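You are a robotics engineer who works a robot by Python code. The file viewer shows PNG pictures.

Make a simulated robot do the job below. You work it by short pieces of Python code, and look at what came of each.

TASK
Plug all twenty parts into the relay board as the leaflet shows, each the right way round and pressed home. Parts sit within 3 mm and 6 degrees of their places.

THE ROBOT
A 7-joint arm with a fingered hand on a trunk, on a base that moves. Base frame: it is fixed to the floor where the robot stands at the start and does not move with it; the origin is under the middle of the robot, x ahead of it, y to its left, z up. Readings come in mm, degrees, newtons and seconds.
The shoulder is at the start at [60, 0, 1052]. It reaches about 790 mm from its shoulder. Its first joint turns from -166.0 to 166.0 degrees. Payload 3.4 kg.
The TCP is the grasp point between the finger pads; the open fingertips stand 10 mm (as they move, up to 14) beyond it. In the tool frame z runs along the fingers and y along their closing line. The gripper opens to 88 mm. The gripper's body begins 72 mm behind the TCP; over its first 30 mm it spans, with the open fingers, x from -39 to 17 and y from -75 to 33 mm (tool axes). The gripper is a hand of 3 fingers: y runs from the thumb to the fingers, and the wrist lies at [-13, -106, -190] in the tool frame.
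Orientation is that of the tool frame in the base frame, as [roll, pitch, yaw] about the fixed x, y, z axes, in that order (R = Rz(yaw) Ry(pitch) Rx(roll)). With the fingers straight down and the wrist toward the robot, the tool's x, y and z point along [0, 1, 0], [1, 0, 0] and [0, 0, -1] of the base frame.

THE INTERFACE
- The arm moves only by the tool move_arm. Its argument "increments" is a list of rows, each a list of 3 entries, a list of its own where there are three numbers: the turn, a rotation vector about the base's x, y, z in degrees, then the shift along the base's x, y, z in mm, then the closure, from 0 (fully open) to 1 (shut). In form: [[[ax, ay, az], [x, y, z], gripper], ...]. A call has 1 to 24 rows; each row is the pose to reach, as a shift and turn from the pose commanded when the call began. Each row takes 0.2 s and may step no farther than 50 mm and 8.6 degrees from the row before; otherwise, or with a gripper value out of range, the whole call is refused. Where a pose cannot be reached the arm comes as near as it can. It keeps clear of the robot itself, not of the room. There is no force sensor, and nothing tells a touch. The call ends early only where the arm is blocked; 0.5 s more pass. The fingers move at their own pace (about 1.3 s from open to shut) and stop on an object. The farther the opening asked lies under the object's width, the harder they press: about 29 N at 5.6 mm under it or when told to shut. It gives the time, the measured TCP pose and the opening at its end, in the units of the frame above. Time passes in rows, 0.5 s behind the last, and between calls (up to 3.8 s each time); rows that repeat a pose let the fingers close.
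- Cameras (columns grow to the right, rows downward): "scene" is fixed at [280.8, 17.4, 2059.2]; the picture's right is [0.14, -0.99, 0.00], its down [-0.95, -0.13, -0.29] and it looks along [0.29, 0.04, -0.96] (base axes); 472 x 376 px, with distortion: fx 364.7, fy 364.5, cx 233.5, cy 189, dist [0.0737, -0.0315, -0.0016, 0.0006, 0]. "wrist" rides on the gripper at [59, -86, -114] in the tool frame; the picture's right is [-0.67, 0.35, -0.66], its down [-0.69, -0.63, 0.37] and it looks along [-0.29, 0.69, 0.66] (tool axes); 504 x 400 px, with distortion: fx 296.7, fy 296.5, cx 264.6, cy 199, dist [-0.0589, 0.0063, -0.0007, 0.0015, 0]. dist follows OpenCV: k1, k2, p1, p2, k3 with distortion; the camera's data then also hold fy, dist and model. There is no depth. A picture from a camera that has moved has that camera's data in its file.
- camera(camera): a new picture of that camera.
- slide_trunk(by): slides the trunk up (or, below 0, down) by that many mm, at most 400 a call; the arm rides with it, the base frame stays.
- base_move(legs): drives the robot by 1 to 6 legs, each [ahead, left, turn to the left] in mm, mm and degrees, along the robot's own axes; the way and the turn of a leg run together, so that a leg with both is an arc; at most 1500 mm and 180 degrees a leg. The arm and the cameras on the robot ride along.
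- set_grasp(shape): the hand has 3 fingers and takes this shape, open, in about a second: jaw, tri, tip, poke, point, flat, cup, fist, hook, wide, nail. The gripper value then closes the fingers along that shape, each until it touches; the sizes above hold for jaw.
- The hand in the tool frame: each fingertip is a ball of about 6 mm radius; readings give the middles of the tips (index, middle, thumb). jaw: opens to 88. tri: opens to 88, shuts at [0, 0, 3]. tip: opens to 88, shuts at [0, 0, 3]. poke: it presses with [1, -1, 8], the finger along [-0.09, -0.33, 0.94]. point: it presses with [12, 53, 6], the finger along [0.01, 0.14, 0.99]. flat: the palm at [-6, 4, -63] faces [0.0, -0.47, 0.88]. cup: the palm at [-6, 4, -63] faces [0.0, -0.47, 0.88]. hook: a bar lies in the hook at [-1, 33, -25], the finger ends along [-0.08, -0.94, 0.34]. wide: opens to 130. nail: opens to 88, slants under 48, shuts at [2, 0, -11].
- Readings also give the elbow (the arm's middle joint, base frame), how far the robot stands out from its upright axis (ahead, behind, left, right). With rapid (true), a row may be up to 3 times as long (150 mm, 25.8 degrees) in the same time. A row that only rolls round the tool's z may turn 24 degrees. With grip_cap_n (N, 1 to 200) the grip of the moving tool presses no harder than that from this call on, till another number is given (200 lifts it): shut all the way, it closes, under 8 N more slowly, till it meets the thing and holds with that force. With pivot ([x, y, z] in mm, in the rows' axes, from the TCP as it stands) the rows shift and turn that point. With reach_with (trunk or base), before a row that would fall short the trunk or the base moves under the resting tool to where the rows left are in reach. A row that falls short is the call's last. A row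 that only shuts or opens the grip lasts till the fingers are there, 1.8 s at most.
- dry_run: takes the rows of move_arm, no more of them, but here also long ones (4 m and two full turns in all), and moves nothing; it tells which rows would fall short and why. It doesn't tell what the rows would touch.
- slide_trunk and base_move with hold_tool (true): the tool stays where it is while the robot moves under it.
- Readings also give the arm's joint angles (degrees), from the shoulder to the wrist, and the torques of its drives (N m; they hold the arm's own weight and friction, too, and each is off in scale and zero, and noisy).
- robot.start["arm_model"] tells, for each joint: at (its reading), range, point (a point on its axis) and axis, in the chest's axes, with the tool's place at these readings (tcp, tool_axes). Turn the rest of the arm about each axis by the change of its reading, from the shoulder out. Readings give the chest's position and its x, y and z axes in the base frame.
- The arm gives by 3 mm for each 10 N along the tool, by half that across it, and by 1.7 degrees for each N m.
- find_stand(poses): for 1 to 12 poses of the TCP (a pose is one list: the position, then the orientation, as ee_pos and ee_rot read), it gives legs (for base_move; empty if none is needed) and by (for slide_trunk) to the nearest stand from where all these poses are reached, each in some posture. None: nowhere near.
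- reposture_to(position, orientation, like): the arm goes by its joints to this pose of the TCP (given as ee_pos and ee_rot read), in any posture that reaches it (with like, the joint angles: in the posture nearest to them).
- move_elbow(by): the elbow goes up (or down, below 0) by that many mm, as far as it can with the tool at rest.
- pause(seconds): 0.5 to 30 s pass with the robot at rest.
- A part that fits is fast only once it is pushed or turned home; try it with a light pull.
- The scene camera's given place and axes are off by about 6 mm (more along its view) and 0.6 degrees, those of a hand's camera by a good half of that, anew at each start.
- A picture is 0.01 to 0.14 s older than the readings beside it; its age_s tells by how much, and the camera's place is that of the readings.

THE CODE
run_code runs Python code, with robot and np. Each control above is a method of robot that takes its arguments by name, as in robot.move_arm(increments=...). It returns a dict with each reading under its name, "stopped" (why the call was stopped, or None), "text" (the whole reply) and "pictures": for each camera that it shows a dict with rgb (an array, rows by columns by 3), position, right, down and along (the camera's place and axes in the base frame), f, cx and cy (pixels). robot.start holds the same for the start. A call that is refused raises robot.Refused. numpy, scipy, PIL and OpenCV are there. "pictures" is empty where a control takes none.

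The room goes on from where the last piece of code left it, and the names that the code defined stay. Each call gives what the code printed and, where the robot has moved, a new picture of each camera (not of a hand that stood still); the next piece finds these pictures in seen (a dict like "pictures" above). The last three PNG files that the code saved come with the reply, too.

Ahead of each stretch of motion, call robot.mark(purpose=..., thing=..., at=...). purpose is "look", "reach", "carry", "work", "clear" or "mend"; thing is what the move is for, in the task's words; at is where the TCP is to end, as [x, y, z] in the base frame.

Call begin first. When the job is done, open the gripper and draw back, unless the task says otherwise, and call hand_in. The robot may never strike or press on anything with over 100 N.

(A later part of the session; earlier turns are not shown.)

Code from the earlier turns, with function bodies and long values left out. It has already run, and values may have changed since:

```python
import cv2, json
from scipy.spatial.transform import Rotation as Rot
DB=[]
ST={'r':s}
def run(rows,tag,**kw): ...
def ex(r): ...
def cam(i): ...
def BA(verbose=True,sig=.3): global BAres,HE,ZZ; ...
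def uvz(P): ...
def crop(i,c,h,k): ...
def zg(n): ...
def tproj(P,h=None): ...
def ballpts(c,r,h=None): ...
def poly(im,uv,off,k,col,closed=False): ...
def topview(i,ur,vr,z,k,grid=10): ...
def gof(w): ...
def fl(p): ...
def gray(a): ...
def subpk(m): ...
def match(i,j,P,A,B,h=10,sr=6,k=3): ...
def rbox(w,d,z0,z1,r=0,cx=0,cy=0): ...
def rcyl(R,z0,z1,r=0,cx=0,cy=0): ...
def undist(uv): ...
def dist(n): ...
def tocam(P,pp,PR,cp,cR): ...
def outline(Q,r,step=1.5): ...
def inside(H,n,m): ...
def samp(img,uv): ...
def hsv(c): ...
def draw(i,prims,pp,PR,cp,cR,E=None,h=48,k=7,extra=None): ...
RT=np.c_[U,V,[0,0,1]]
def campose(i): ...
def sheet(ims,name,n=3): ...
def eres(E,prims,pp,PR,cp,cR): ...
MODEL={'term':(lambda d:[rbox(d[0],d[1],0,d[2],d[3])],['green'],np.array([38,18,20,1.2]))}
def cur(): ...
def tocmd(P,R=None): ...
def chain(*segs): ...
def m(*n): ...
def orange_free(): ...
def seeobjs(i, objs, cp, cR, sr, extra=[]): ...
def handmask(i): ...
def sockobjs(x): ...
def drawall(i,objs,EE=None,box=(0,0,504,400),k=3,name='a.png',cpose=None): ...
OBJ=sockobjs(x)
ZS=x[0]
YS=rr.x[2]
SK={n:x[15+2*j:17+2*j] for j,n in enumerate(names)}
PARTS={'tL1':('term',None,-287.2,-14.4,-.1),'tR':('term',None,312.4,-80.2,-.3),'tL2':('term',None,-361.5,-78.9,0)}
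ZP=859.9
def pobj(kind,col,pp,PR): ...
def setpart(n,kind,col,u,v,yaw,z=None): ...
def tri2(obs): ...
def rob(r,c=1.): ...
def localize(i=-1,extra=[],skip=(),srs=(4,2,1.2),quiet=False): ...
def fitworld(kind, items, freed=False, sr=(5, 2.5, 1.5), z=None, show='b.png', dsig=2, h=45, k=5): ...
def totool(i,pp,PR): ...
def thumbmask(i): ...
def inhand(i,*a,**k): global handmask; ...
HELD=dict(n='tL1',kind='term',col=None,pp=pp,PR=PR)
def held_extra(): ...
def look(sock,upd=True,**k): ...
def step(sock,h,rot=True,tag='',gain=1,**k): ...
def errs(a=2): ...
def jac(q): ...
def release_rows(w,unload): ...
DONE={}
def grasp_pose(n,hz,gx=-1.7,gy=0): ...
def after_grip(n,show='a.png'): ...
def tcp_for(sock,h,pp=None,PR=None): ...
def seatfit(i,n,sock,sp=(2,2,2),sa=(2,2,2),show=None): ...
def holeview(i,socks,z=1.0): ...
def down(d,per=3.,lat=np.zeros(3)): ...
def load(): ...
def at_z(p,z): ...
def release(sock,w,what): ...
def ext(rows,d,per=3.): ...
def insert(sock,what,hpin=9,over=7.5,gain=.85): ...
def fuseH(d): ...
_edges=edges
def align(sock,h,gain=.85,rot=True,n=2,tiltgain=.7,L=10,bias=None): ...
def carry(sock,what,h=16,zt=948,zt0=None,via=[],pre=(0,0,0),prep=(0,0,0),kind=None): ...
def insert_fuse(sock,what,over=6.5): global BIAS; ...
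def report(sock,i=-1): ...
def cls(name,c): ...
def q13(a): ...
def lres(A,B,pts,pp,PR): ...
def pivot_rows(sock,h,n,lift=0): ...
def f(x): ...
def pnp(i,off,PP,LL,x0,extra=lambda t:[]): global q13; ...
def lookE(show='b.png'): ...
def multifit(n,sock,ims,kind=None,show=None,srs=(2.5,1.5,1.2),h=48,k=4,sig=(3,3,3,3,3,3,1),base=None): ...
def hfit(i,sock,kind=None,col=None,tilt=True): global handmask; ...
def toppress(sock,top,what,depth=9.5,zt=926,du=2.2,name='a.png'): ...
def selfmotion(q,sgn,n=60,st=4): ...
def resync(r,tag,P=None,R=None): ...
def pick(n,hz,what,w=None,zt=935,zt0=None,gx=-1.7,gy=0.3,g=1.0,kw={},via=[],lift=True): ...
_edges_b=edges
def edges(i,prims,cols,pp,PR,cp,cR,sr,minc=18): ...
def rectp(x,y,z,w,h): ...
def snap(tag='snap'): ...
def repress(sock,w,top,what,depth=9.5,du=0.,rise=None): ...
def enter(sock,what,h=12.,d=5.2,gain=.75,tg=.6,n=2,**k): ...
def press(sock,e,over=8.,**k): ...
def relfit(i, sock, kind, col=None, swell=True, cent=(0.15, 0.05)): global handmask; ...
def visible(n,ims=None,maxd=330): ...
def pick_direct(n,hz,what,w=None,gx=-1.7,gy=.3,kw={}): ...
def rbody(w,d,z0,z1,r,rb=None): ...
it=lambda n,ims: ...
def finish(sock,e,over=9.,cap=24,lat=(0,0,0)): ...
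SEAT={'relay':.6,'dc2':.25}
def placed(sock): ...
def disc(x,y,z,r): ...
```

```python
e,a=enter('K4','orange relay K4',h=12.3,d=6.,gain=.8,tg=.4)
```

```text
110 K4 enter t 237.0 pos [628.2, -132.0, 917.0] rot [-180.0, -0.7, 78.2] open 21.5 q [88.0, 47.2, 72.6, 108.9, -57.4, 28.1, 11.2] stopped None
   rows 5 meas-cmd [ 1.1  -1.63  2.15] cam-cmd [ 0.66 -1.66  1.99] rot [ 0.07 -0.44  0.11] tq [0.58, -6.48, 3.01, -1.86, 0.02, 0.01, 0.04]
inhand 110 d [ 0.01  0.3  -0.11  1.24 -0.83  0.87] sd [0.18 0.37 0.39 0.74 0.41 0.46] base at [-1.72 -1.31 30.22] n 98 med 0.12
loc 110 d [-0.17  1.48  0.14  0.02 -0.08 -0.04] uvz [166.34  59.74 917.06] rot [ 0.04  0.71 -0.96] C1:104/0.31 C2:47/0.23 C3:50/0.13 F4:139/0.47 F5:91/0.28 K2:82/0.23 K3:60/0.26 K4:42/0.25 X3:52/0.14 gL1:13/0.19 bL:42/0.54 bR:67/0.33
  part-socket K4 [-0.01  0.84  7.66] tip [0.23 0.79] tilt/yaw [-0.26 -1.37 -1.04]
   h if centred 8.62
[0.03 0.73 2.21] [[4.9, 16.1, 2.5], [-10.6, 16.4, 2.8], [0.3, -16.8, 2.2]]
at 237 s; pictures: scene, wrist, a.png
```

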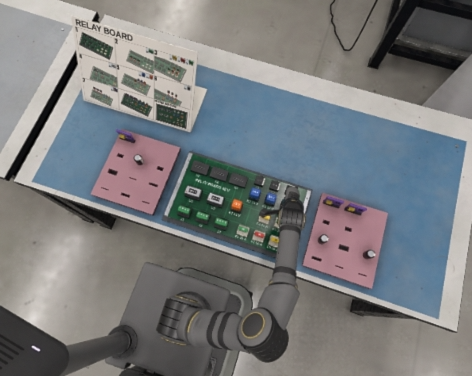

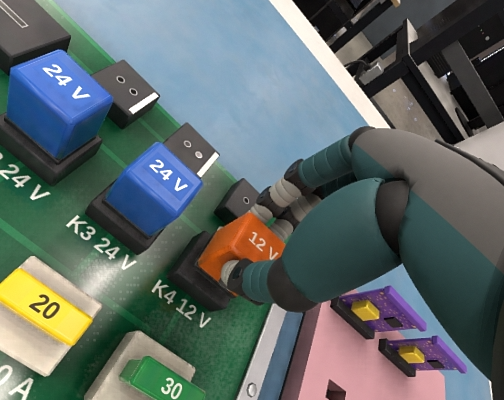

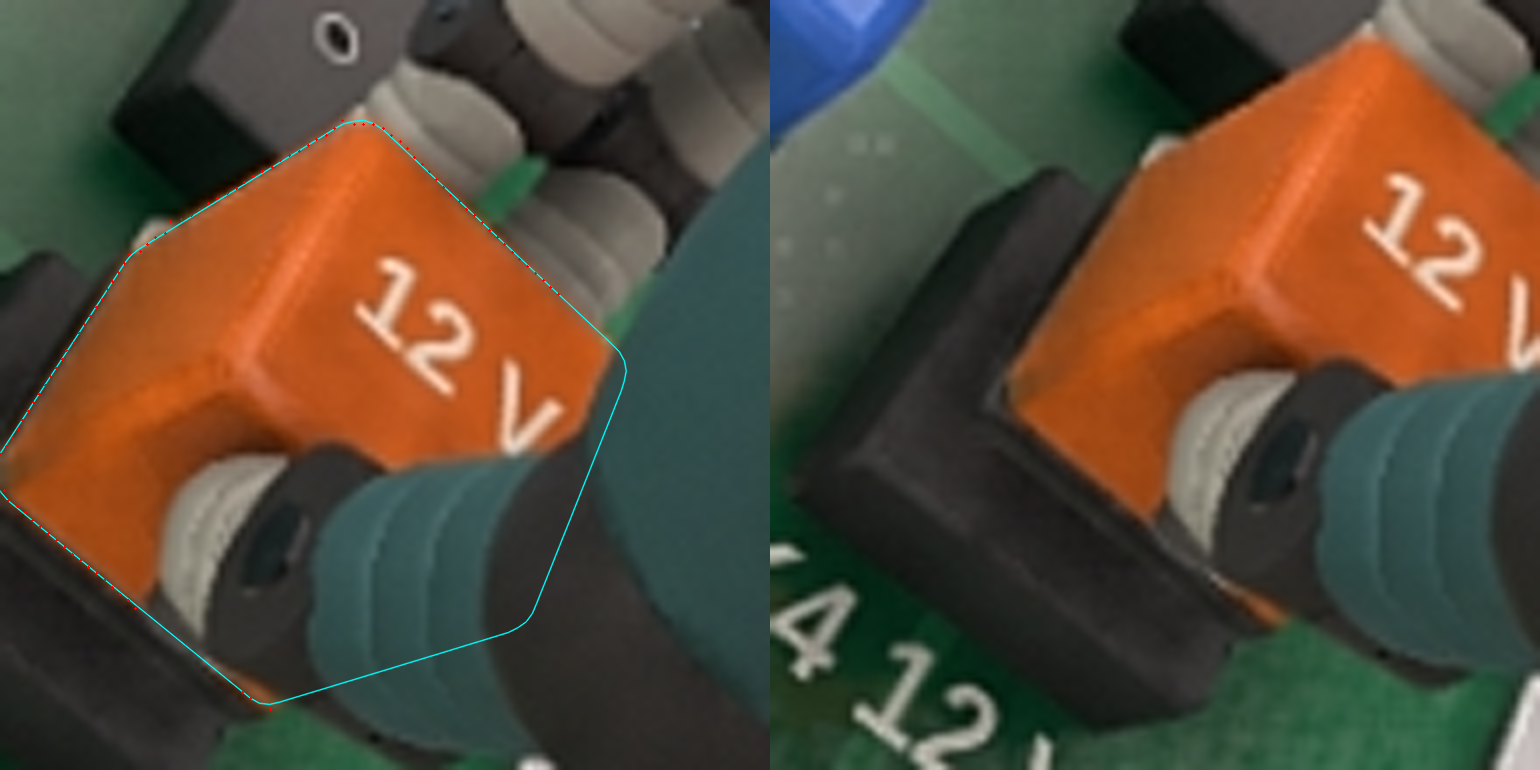

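```python
e,a=finish('K4',e,over=11.,lat=(.4,-.5,0))
```

```text
111 K4 press t 238.6 pos [628.3, -131.5, 908.3] rot [179.6, -0.7, 78.1] open 20.1 q [86.9, 47.2, 70.5, 109.4, -58.5, 25.9, 12.1] stopped None
   rows 6 meas-cmd [ 1.76 -0.83 10.9 ] cam-cmd [ 0.77 -2.22 11.27] rot [-0.01 -0.83  0.01] tq [-1.15, -2.07, -2.06, 2.58, 0.08, 1.84, -0.08]
inhand 111 d [ 0.45 -0.14  0.17 -0.44  0.35 -0.94] sd [0.22 0.51 0.57 0.91 0.45 0.46] base at [-1.14 -1.23 28.9 ] n 100 med 0.11
loc 111 d [-0.66  1.01 -0.41 -0.   -0.04 -0.  ] uvz [167.1   59.2  908.07] rot [ 0.48  0.66 -1.05] C1:102/0.32 C2:47/0.16 C3:50/0.14 F4:146/0.33 F5:73/0.25 K2:86/0.20 K3:66/0.25 K4:41/0.42 X3:35/0.22 gL1:16/0.24 bL:44/0.55 bR:72/0.33
  part-socket K4 [ 0.21  0.6  -0.01] tip [0.4  0.71] tilt/yaw [ 0.63 -1.08 -0.21]
   h if centred 0.78
[ 0.39  0.69 10.67] [[6.1, 14.7, 2.9], [-8.6, 16.1, 2.2], [0.3, -16.8, 2.2]]
   hfit 111 K4 h 0.52 tilt -0.9 u -0.04 100
relfit 111 K4 h 0.77 shift [-0.1   0.12 -0.42] du 0.04 tilt -0.7 swell 0.06 -0.09 99 41
at 239 s; pictures: scene, wrist, a.png
```

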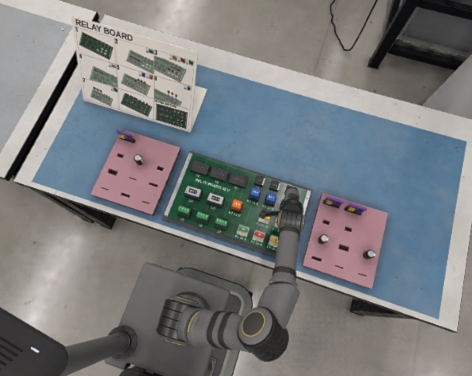

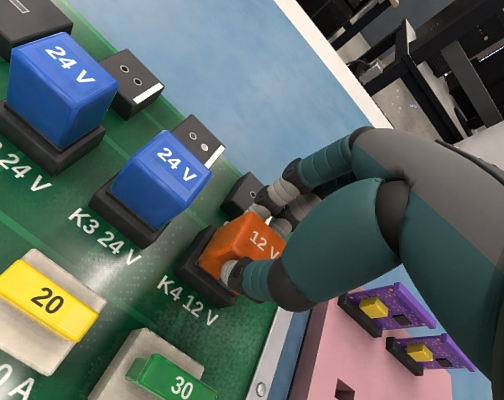

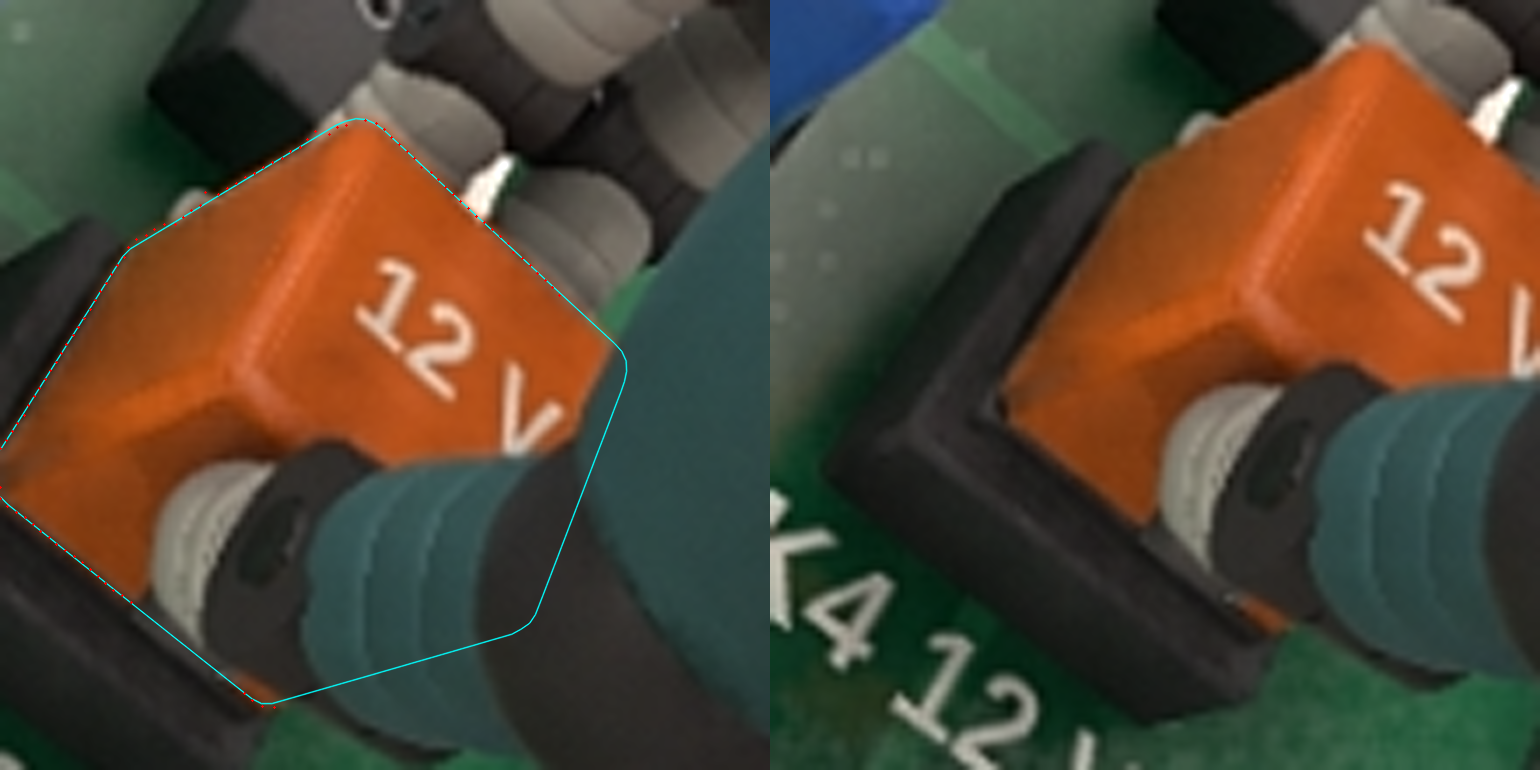

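```python
ims=[]
for n,i in [('cL',87),('cL',88),('cL',96),('cR1',80),('cR1',102),('cR2',80)]:
    pr,co,pp,PR=OBJ[n];ims.append(draw(i,pr,pp,PR,*campose(i),h=60,k=4))
sheet(ims,'a.png',3)
ims=[]
for n,i in [('cL',87),('cL',88),('cL',96),('cR1',80),('cR1',102),('cR2',80)]:
    u,v=PARTS[n][2:4];ims.append(topview(i,(u-18,u+18),(v-18,v+18),ZP+38.3,12,5))
sheet(ims,'b.png',3)
```

```text
at 239 s; pictures: a.png, b.png
```

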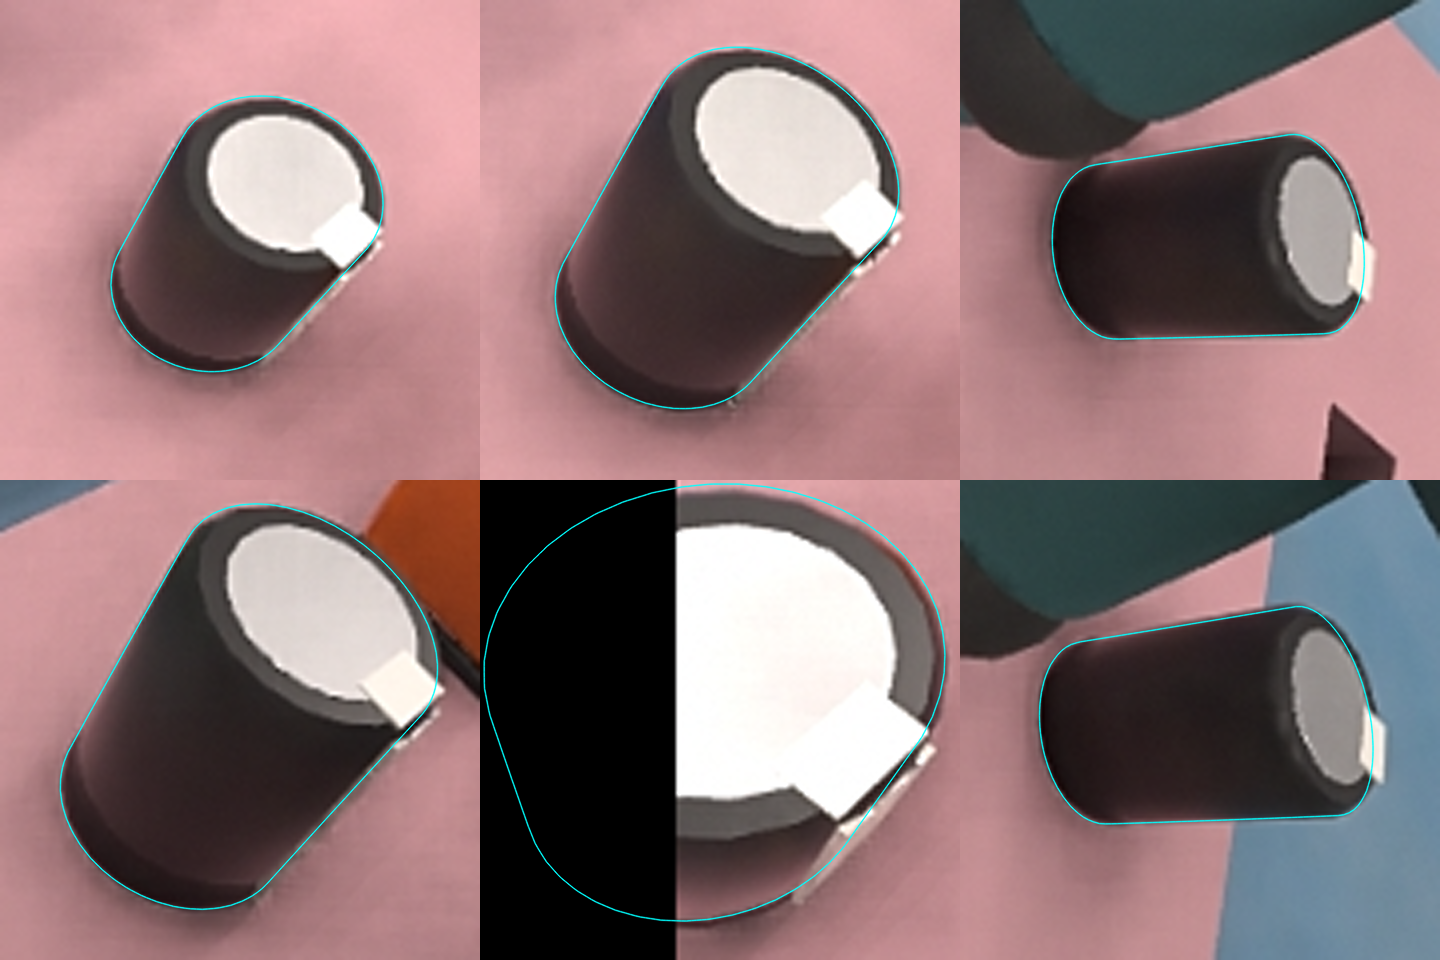

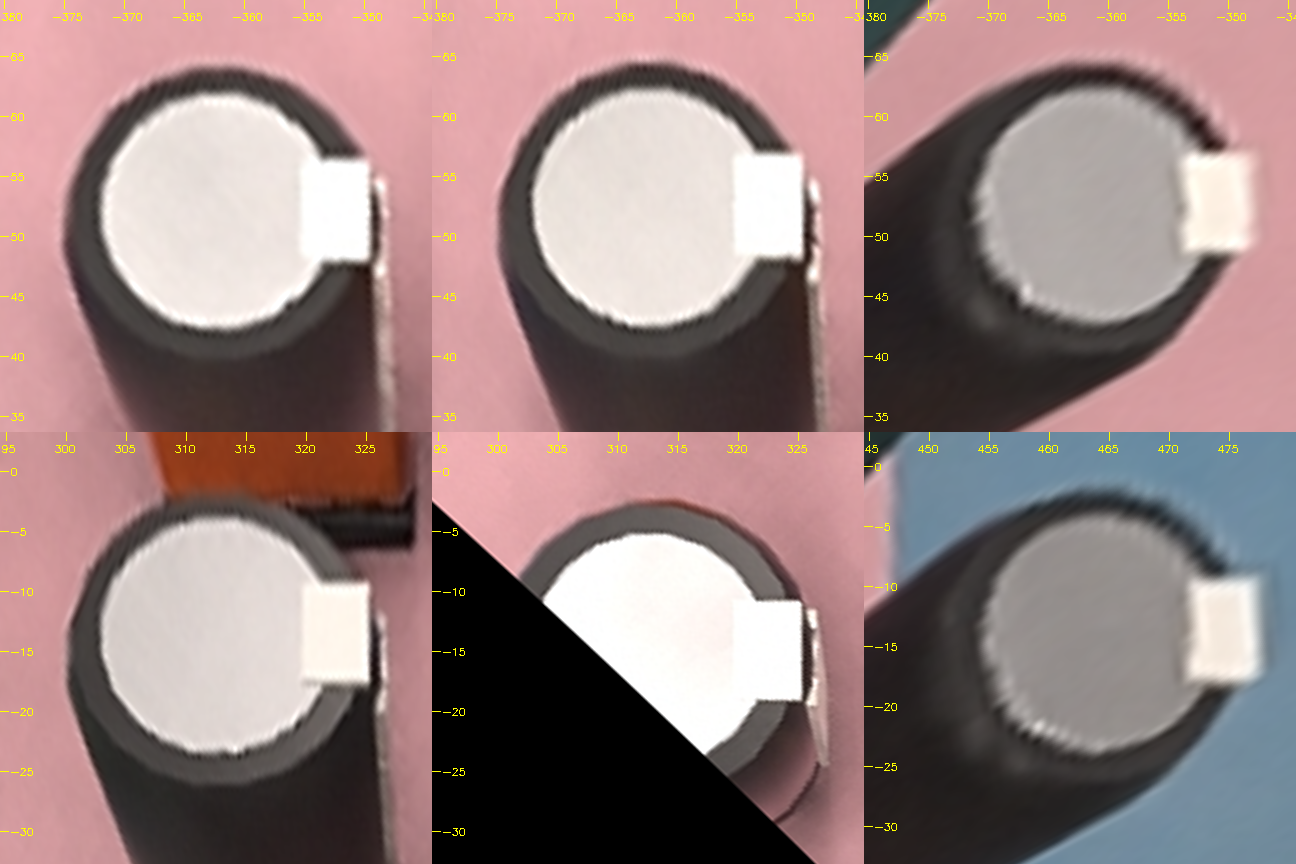

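```python
_cls3=cls
def cls(name,c):
    if name=='white':
        h,s_,v=hsv(c).T;vv=np.asarray(c).max(-1);return (s_<.2)&(vv>105)
    return _cls3(name,c)
def capbody(R,h,r):
    t=np.linspace(0,2*np.pi,48,endpoint=False);ring=lambda R,z:np.c_[R*np.cos(t),R*np.sin(t),np.full(48,z)]
    return np.vstack([ring(R,0),ring(R,h-r),ring(R-r*.3,h-r*.3),ring(R-r,h)]),0
def disc48(z,r):
    t=np.linspace(0,2*np.pi,48,endpoint=False);return (np.c_[r*np.cos(t),r*np.sin(t),z+0*t],0)
MODEL['cap2']=(lambda d:[capbody(d[0],d[1],d[2]),disc48(d[3],d[4]),rectp(d[5],0,d[6],d[7],d[8])],['black','d_white','d_white'],np.array([13.,38.6,1.2,39.2,9.8,9.9,39.6,5.5,8.5]))
it=lambda n,ims:(n,PARTS[n][1],*PARTS[n][2:5],ims)
fitworld('cap2',[it('cL',[5,6,86,87,88,96]),it('cR1',[44,80,102,108]),it('cR2',[80])],freed=True,sr=(2.5,1.5,1.2),h=50,k=4)
```

```text
cap2 dims [13.05 39.57  2.68 39.27  9.63  9.95 39.47  5.62  8.45] z 859.94 cL/5:151/0.21 cL/6:181/0.28 cL/86:148/0.18 cL/87:192/0.21 cL/88:235/0.32 cL/96:183/0.27 cR1/44:176/0.23 cR1/80:259/0.30 cR1/102:107/0.71 cR1/108:186/0.15 cR2/80:173/0.18
   cL [-362.25   51.58   -0.21]
   cR1 [312.57 -14.82  -1.16]
   cR2 [462.66 -15.11   0.22]
at 239 s; pictures: b.png
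```

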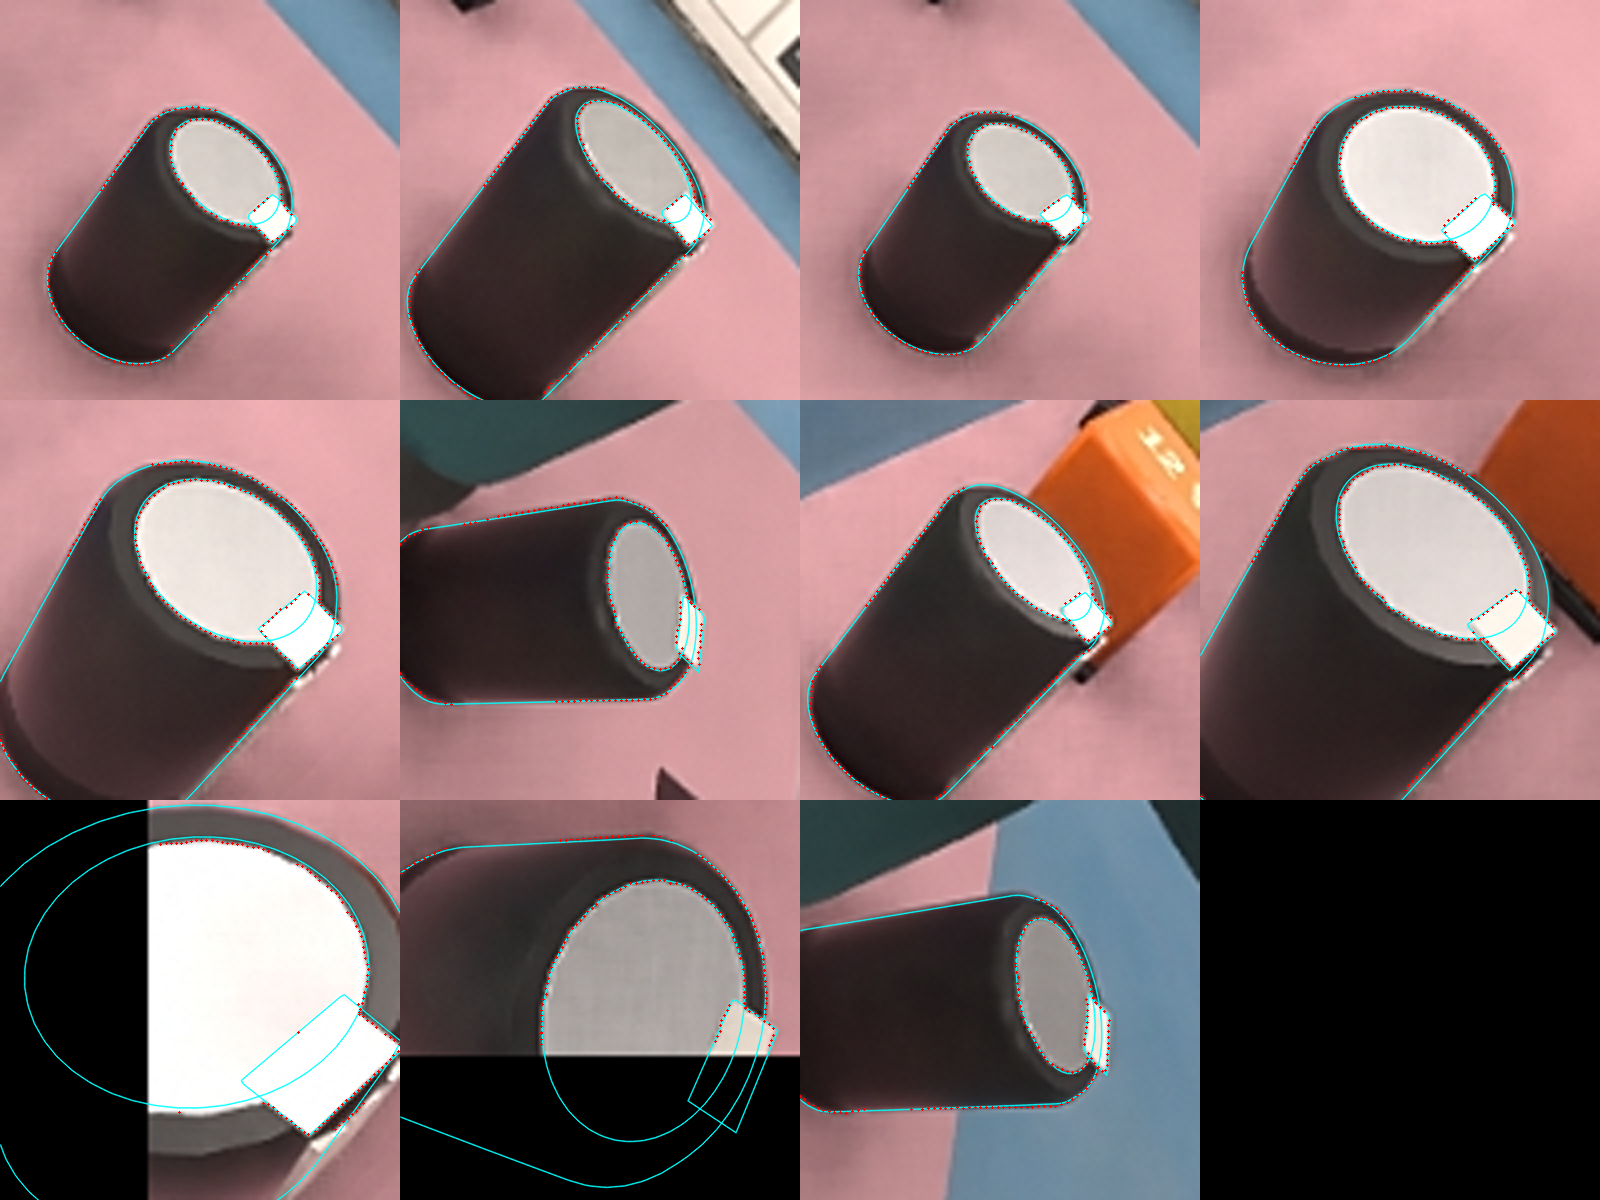

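```python
HELD['kind']='relay';release('K4',42,'orange relay K4')
OFF=RT@[.4,1.0,.2]
pick('cR1',33.5,'capacitor C2',w=42,zt=940,zt0=940,gx=-1.9,kw=dict(grip_cap_n=12));print(load())
```

```text
112 release K4 t 240.5 pos [626.8, -132.6, 910.6] rot [-179.9, -0.7, 78.1] open 40.6 q [87.5, 47.1, 71.3, 109.4, -57.6, 26.8, 11.4] stopped None
   rows 3 meas-cmd [ 0.26 -1.93  1.83] cam-cmd [-0.28 -1.46  0.04] rot [ 0.09 -0.34  0.02] tq [0.17, -6.97, 4.48, -3.27, 0.0, -0.41, 0.02]
113 grip cR1 t 244.0 pos [524.8, -260.5, 893.8] rot [179.7, -0.4, 79.3] open 19.4 q [105.9, 65.7, 77.0, 97.8, -53.3, 39.5, -21.5] stopped None
   rows 10 meas-cmd [-1.76 -2.61  0.6 ] cam-cmd [-1.13 -2.77  0.26] rot [ 0.34 -0.37  0.02] tq [0.35, -8.41, 5.73, -2.03, 0.15, -0.3, 0.03]
[[5.0, 16.2, 3.3], [-9.6, 13.8, 3.5], [0.5, -18.8, 2.3]]
loc 113 d [0.57 0.43 0.26 0.02 0.08 0.01] uvz [312.66 -16.55 893.89] rot [0.2  0.37 0.2 ] C3:27/0.09 F5:37/0.31 K4:80/0.18 cR2:115/0.22 gL1:11/0.48
H0 [-0.13  1.62 34.  ]
inhand 113 d [ 0.47 -2.46 -0.12 -3.14 -1.15 -0.01] sd [0.11 0.21 0.25 0.24 0.19 1.43] base at [-0.28  0.86 33.73] n 125 med 0.19
[ 2.39 -0.43  0.69]
at 244 s; pictures: scene, wrist, c.png
```

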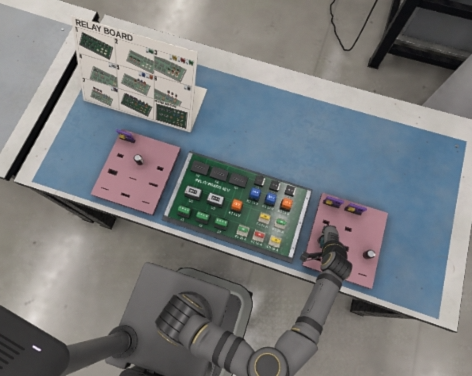

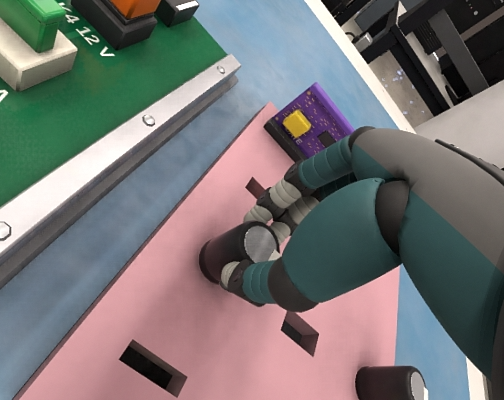

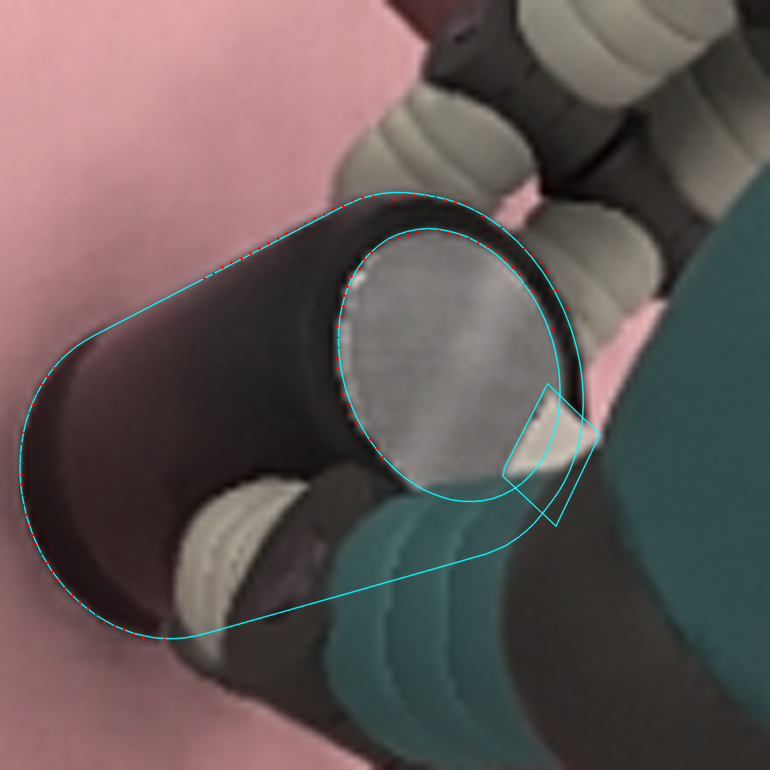

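```python
def tealmask(i):
    im=DB[i]['w']['rgb'];H_=cv2.cvtColor(im,cv2.COLOR_RGB2HSV);m=((H_[...,0]>78)&(H_[...,0]<103)&(H_[...,1]>70)).astype('u1')
    m=cv2.morphologyEx(m,cv2.MORPH_OPEN,np.ones((3,3),'u1'));return cv2.dilate(m,np.ones((5,5),'u1'))
def edges(i,prims,cols,pp,PR,cp,cR,sr,minc=18):
    global handmask
    dec=[k for k,c in enumerate(cols) if isinstance(c,str) and c.startswith('d_')]
    if not dec: return _edges_b(i,prims,cols,pp,PR,cp,cR,sr,minc)
    n=dec[0];out=[_edges_b(i,prims[:n],cols[:n],pp,PR,cp,cR,sr,minc)];sv=handmask
    try:
        for k in dec:
            if cols[k]=='d_white' and sv is thumbmask: handmask=tealmask
            E=_edges(i,[prims[k]],[cols[k][2:]],pp,PR,cp,cR,sr,minc);E[:,0]=k;handmask=sv
            if cols[k]=='d_white' and k==n and len(E): E=E[~inside(outline(tocam(prims[k+1][0],pp,PR,cp,cR),0)[3],E[:,1:3],1.5)]
            out.append(E)
    finally: handmask=sv
    return np.vstack(out)
pp,PR,im=inhand(113,'cap2',None,HELD['pp'],HELD['PR'],sp=(1,1,.3),sa=(1.5,1.5,5),srs=(3,2,1.2),show='b.png');HELD.update(pp=pp,PR=PR)
pre=Rot.from_matrix(PR@HELD['H0'][1].T).as_rotvec(degrees=True);print(pre);BIAS=np.array([.1,.3,0])
e,a=carry('C2','capacitor C2',h=16,zt=972,zt0=960,pre=pre*[.9,.8,.8]);print(load(),ST['r']['fingertips'])
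```

```text
inhand 113 d [ 0.1  -0.38 -0.45 -0.33  0.13  1.96] sd [0.1  0.18 0.22 0.21 0.18 1.2 ] base at [-0.14  0.64 33.27] n 146 med 0.18
[-3.45 -1.06  1.96]
114 hover C2 t 246.7 pos [693.2, -90.4, 929.8] rot [-177.3, -1.3, 82.0] open 19.0 q [71.0, 50.0, 69.8, 96.8, -56.2, 36.1, 12.9] stopped None
   rows 11 meas-cmd [ 0.75 -1.9   1.19] cam-cmd [ 1.8  -0.54  0.09] rot [ 0.02 -0.19 -0.06] tq [0.38, -8.58, 4.58, -3.2, -0.05, -0.49, 0.06]
inhand 114 d [ 0.09 -0.26 -0.33  0.58  0.71 -0.44] sd [0.11 0.2  0.25 0.23 0.18 0.95] base at [ 0.44 -0.11 32.95] n 148 med 0.17
loc 114 d [-0.27  0.84  0.71  0.07 -0.41 -0.13] uvz [113.22 116.5  929.96] rot [-2.27  1.4   2.76] C1:97/0.71 C2:45/0.32 C3:49/0.10 K2:28/0.39 K3:37/0.47 X3:142/0.17 bL:108/0.20 bR:63/0.32 oR:33/0.30
  part-socket C2 [-0.68  1.45 17.9 ] tip [-0.84  1.45] tilt/yaw [0.03 0.93 0.26]
   h if centred 19.41
[0.19 1.06 1.35] [[6.1, 15.9, 3.0], [-9.3, 15.2, 4.3], [0.5, -18.8, 2.3]]
at 247 s; pictures: scene, wrist, b.png, a.png
```

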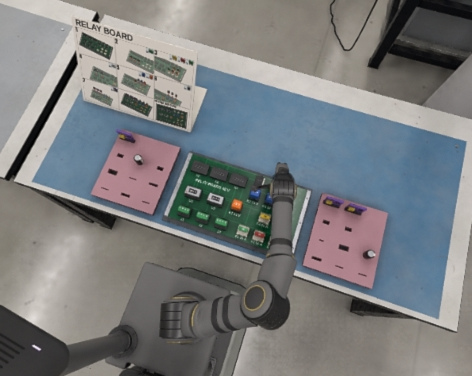

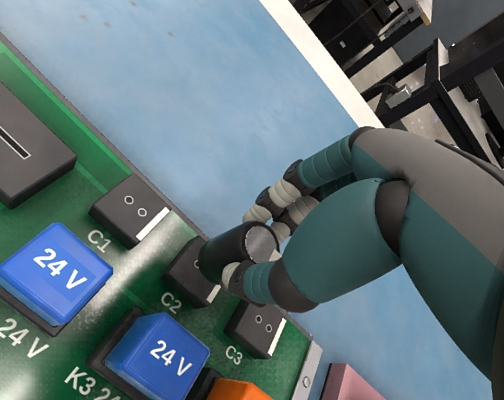

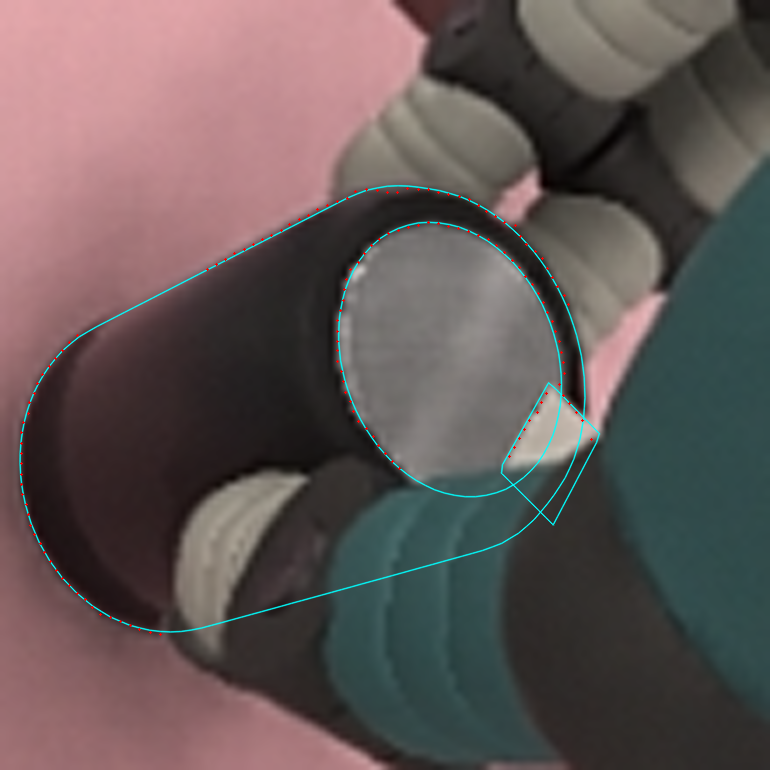

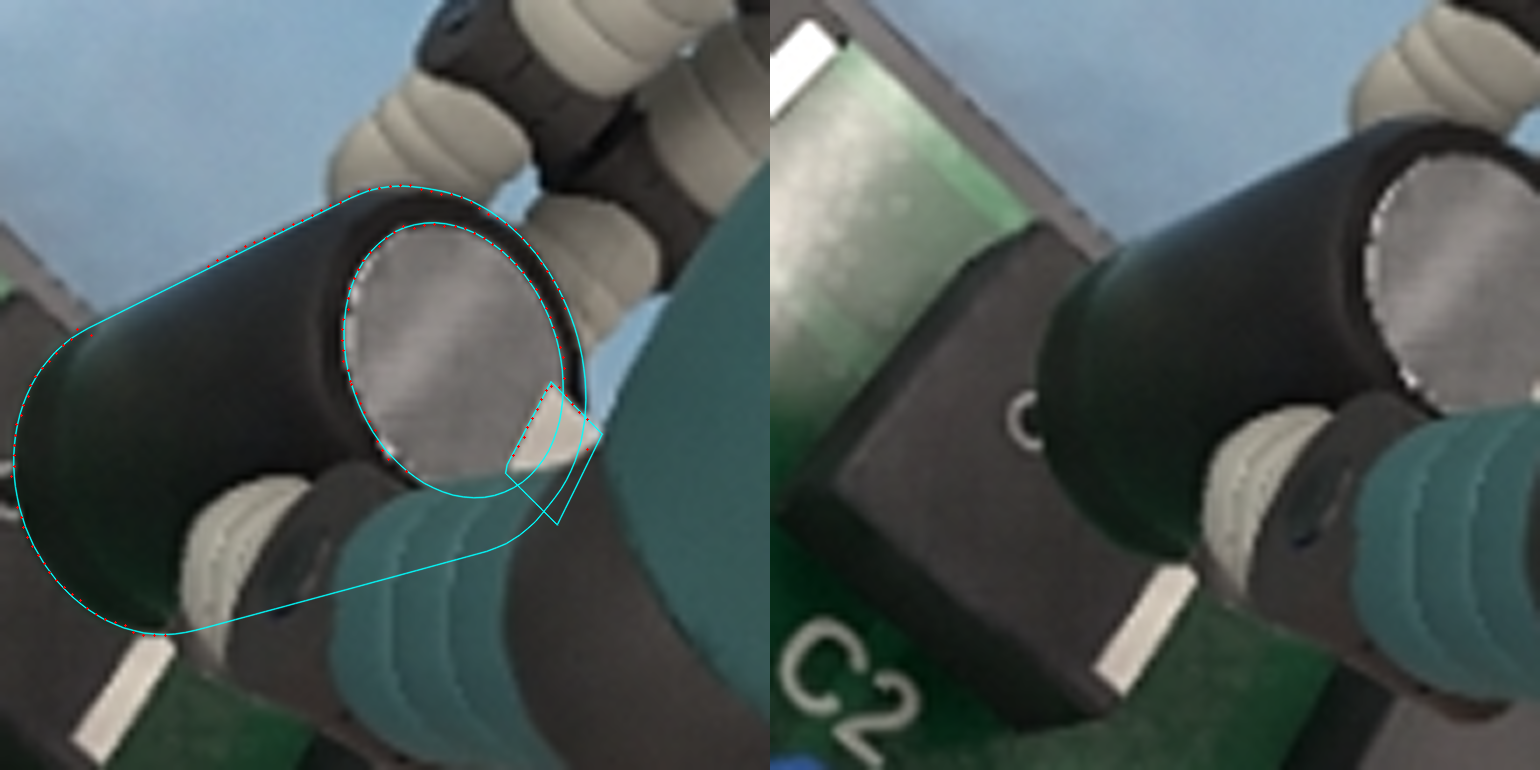

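```python
sheet(holeview(114,['C1','C2','C3'],.8)+holeview(109,['C1','C2','C3'],.8),'a.png',3)
drawall(114,{n:OBJ[n] for n in DB[114]['EE']},DB[114]['EE'],box=(0,100,330,400),k=4,name='b.png')
```

```text
at 247 s; pictures: a.png, b.png
```

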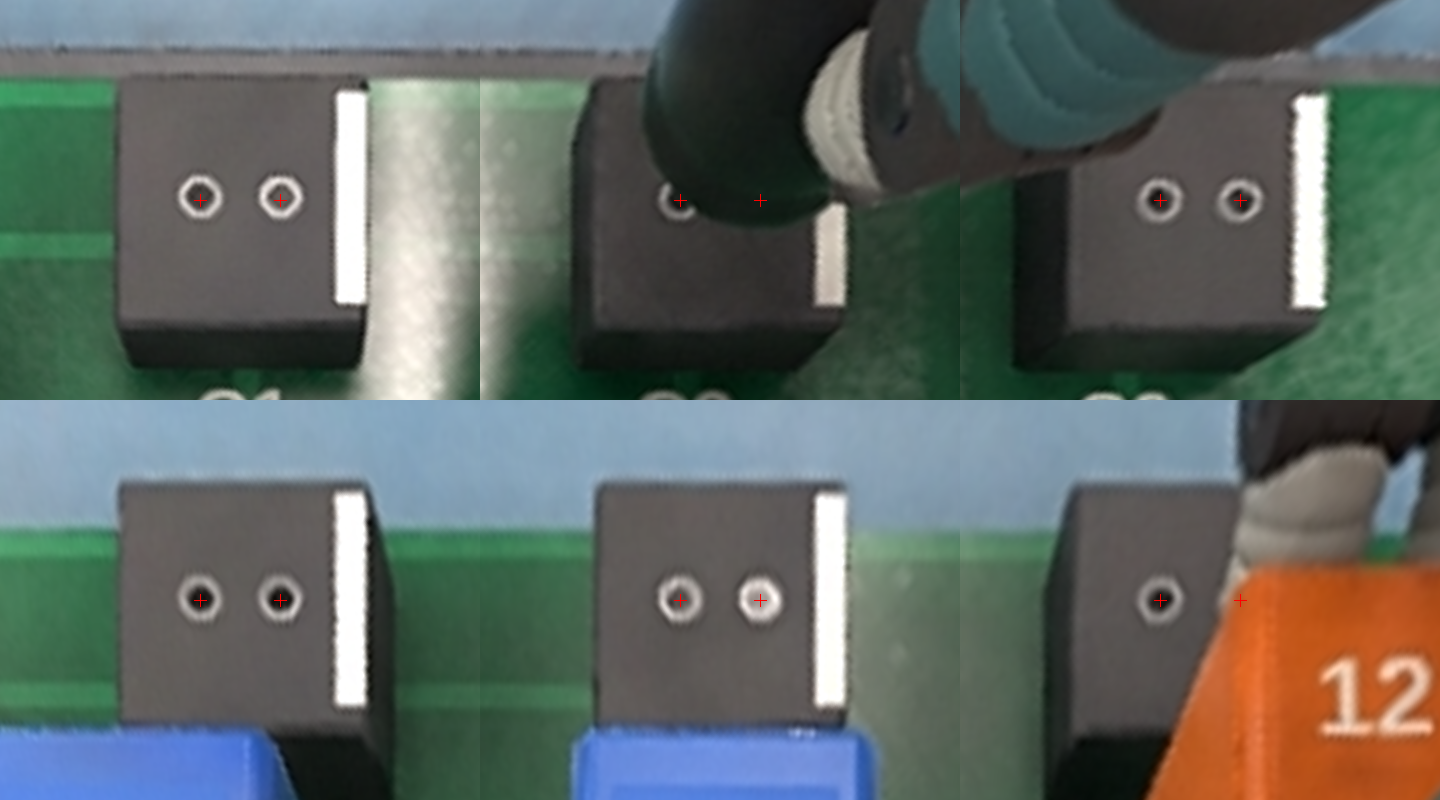

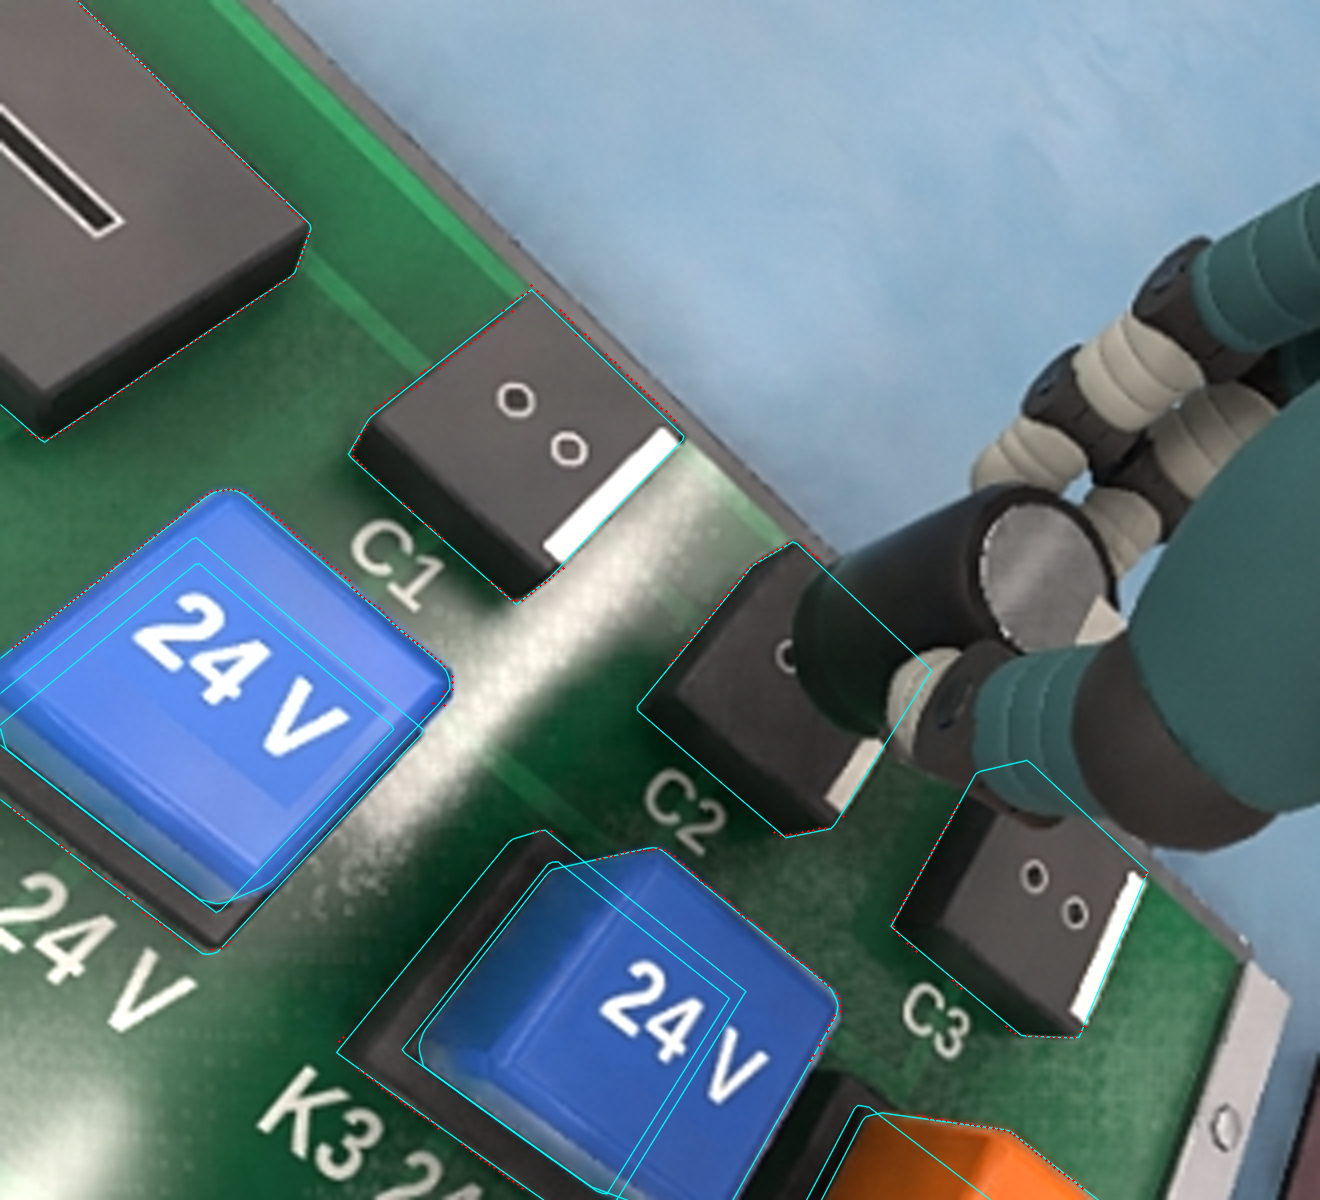

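```python
BIAS=np.array([0,.3,0]);e,a=enter('C2','capacitor C2',h=12.3,d=6.,gain=.8,tg=.5)
```

```text
115 C2 enter t 248.3 pos [692.1, -90.3, 919.7] rot [-177.3, -0.8, 81.9] open 19.4 q [70.3, 49.9, 68.0, 97.7, -57.3, 34.4, 13.9] stopped None
   rows 5 meas-cmd [ 0.61 -1.65  2.68] cam-cmd [ 0.47 -1.73  1.13] rot [-0.02 -0.22  0.1 ] tq [0.28, -6.95, 3.28, -2.21, 0.02, 0.1, -0.05]
inhand 115 d [-0.17  0.03 -0.54 -0.77 -0.08  0.99] sd [0.12 0.24 0.28 0.26 0.19 1.08] base at [ 0.23  0.33 32.4 ] n 138 med 0.18
loc 115 d [ 0.1   1.05  0.42  0.1  -0.36 -0.01] uvz [113.86 115.27 919.34] rot [-2.37  0.92  2.73] C1:112/0.76 C2:49/0.33 C3:40/0.16 K2:33/0.54 K3:40/0.52 X3:153/0.27 bL:118/0.18 bR:68/0.25 oR:37/0.37
  part-socket C2 [0.44 0.64 7.8 ] tip [0.38 0.77] tilt/yaw [ 0.71  0.36 -0.76]
   h if centred 8.99
[0.5  0.75 2.32] [[4.8, 14.8, 2.8], [-9.9, 14.5, 3.1], [0.5, -18.8, 2.3]]
at 248 s; pictures: scene, wrist, a.png
```

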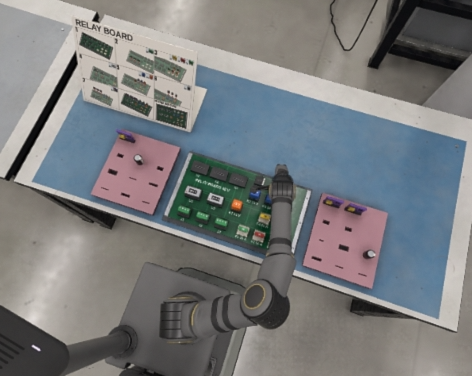

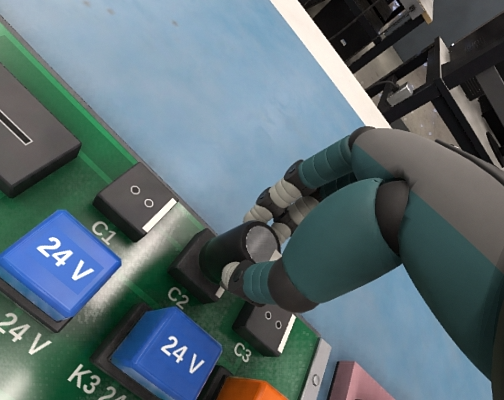

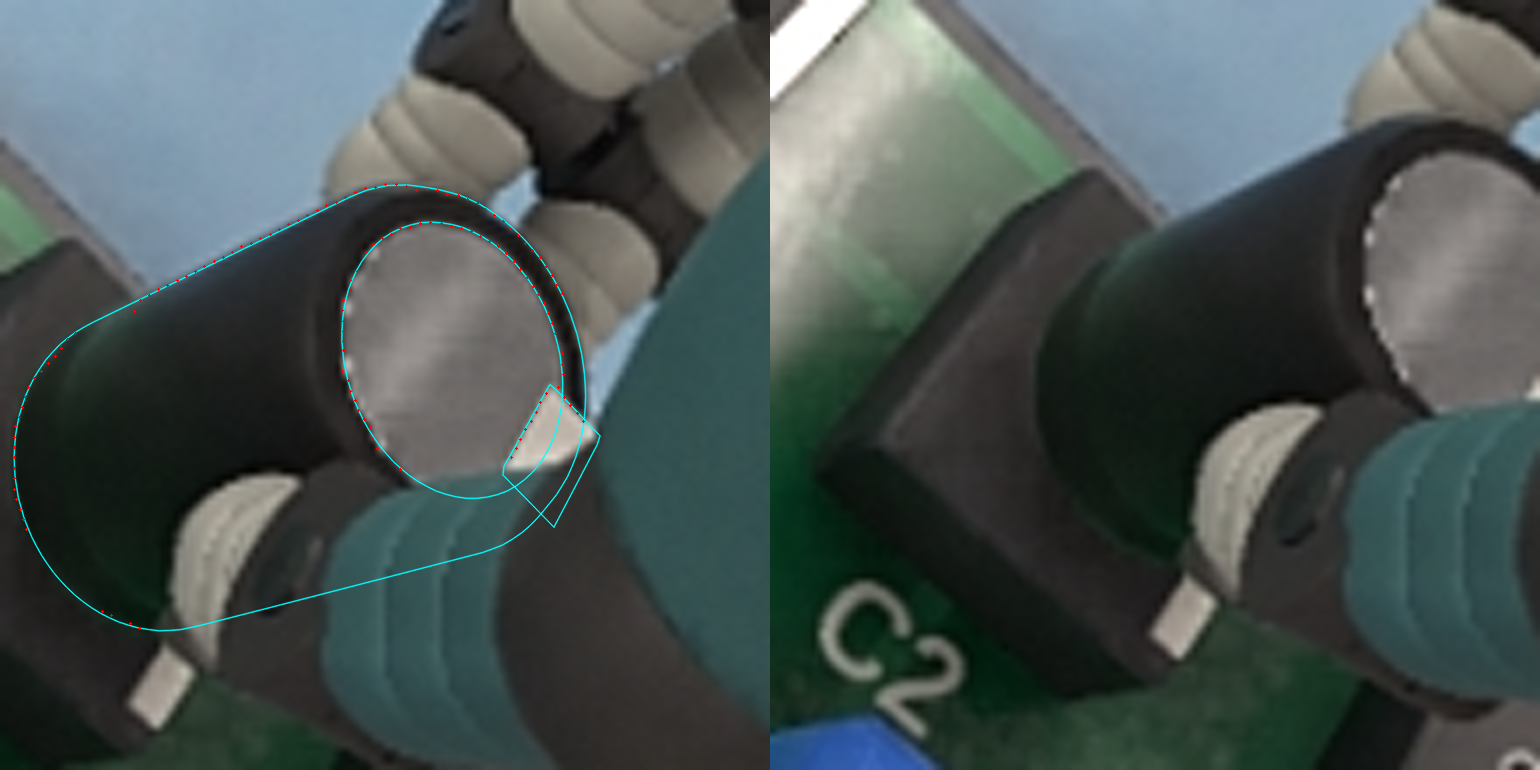

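```python
r=run(down(3.5,1.8,RT@[-.3,-.3,0]),'C2 push');e,a=look('C2',sp=(1,1,.7),sa=(1.5,2,3));print(load(),r['fingertips'])
```

```text
116 C2 push t 249.1 pos [691.6, -90.8, 917.7] rot [-177.4, -0.8, 81.9] open 18.7 q [70.0, 50.0, 67.6, 97.8, -57.5, 34.0, 14.1] stopped None
   rows 2 meas-cmd [ 0.35 -2.5   4.18] cam-cmd [ 1.96 -1.86  3.62] rot [-0.04 -0.32  0.1 ] tq [-0.21, -5.93, 1.89, -1.15, -0.05, 0.34, 0.01]
inhand 116 d [-0.04 -0.03 -0.31 -0.19 -0.49  0.04] sd [0.14 0.27 0.32 0.27 0.19 1.09] base at [-0.06  0.39 32.09] n 127 med 0.16
loc 116 d [-0.15  1.6   0.07  0.13 -0.34 -0.06] uvz [113.44 115.32 917.49] rot [-2.31  0.89  2.74] C1:109/0.70 C2:48/0.30 C3:42/0.18 K2:36/0.55 K3:37/0.47 X3:158/0.20 bL:109/0.17 bR:69/0.33 oR:37/0.32
  part-socket C2 [0.32 0.81 6.24] tip [0.35 0.98] tilt/yaw [ 0.98 -0.14 -0.77]
   h if centred 7.54
[0.38 1.09 3.97] [[4.8, 14.8, 2.8], [-9.9, 14.5, 3.1], [0.3, -17.2, 1.8]]
at 249 s; pictures: scene, wrist, a.png
```

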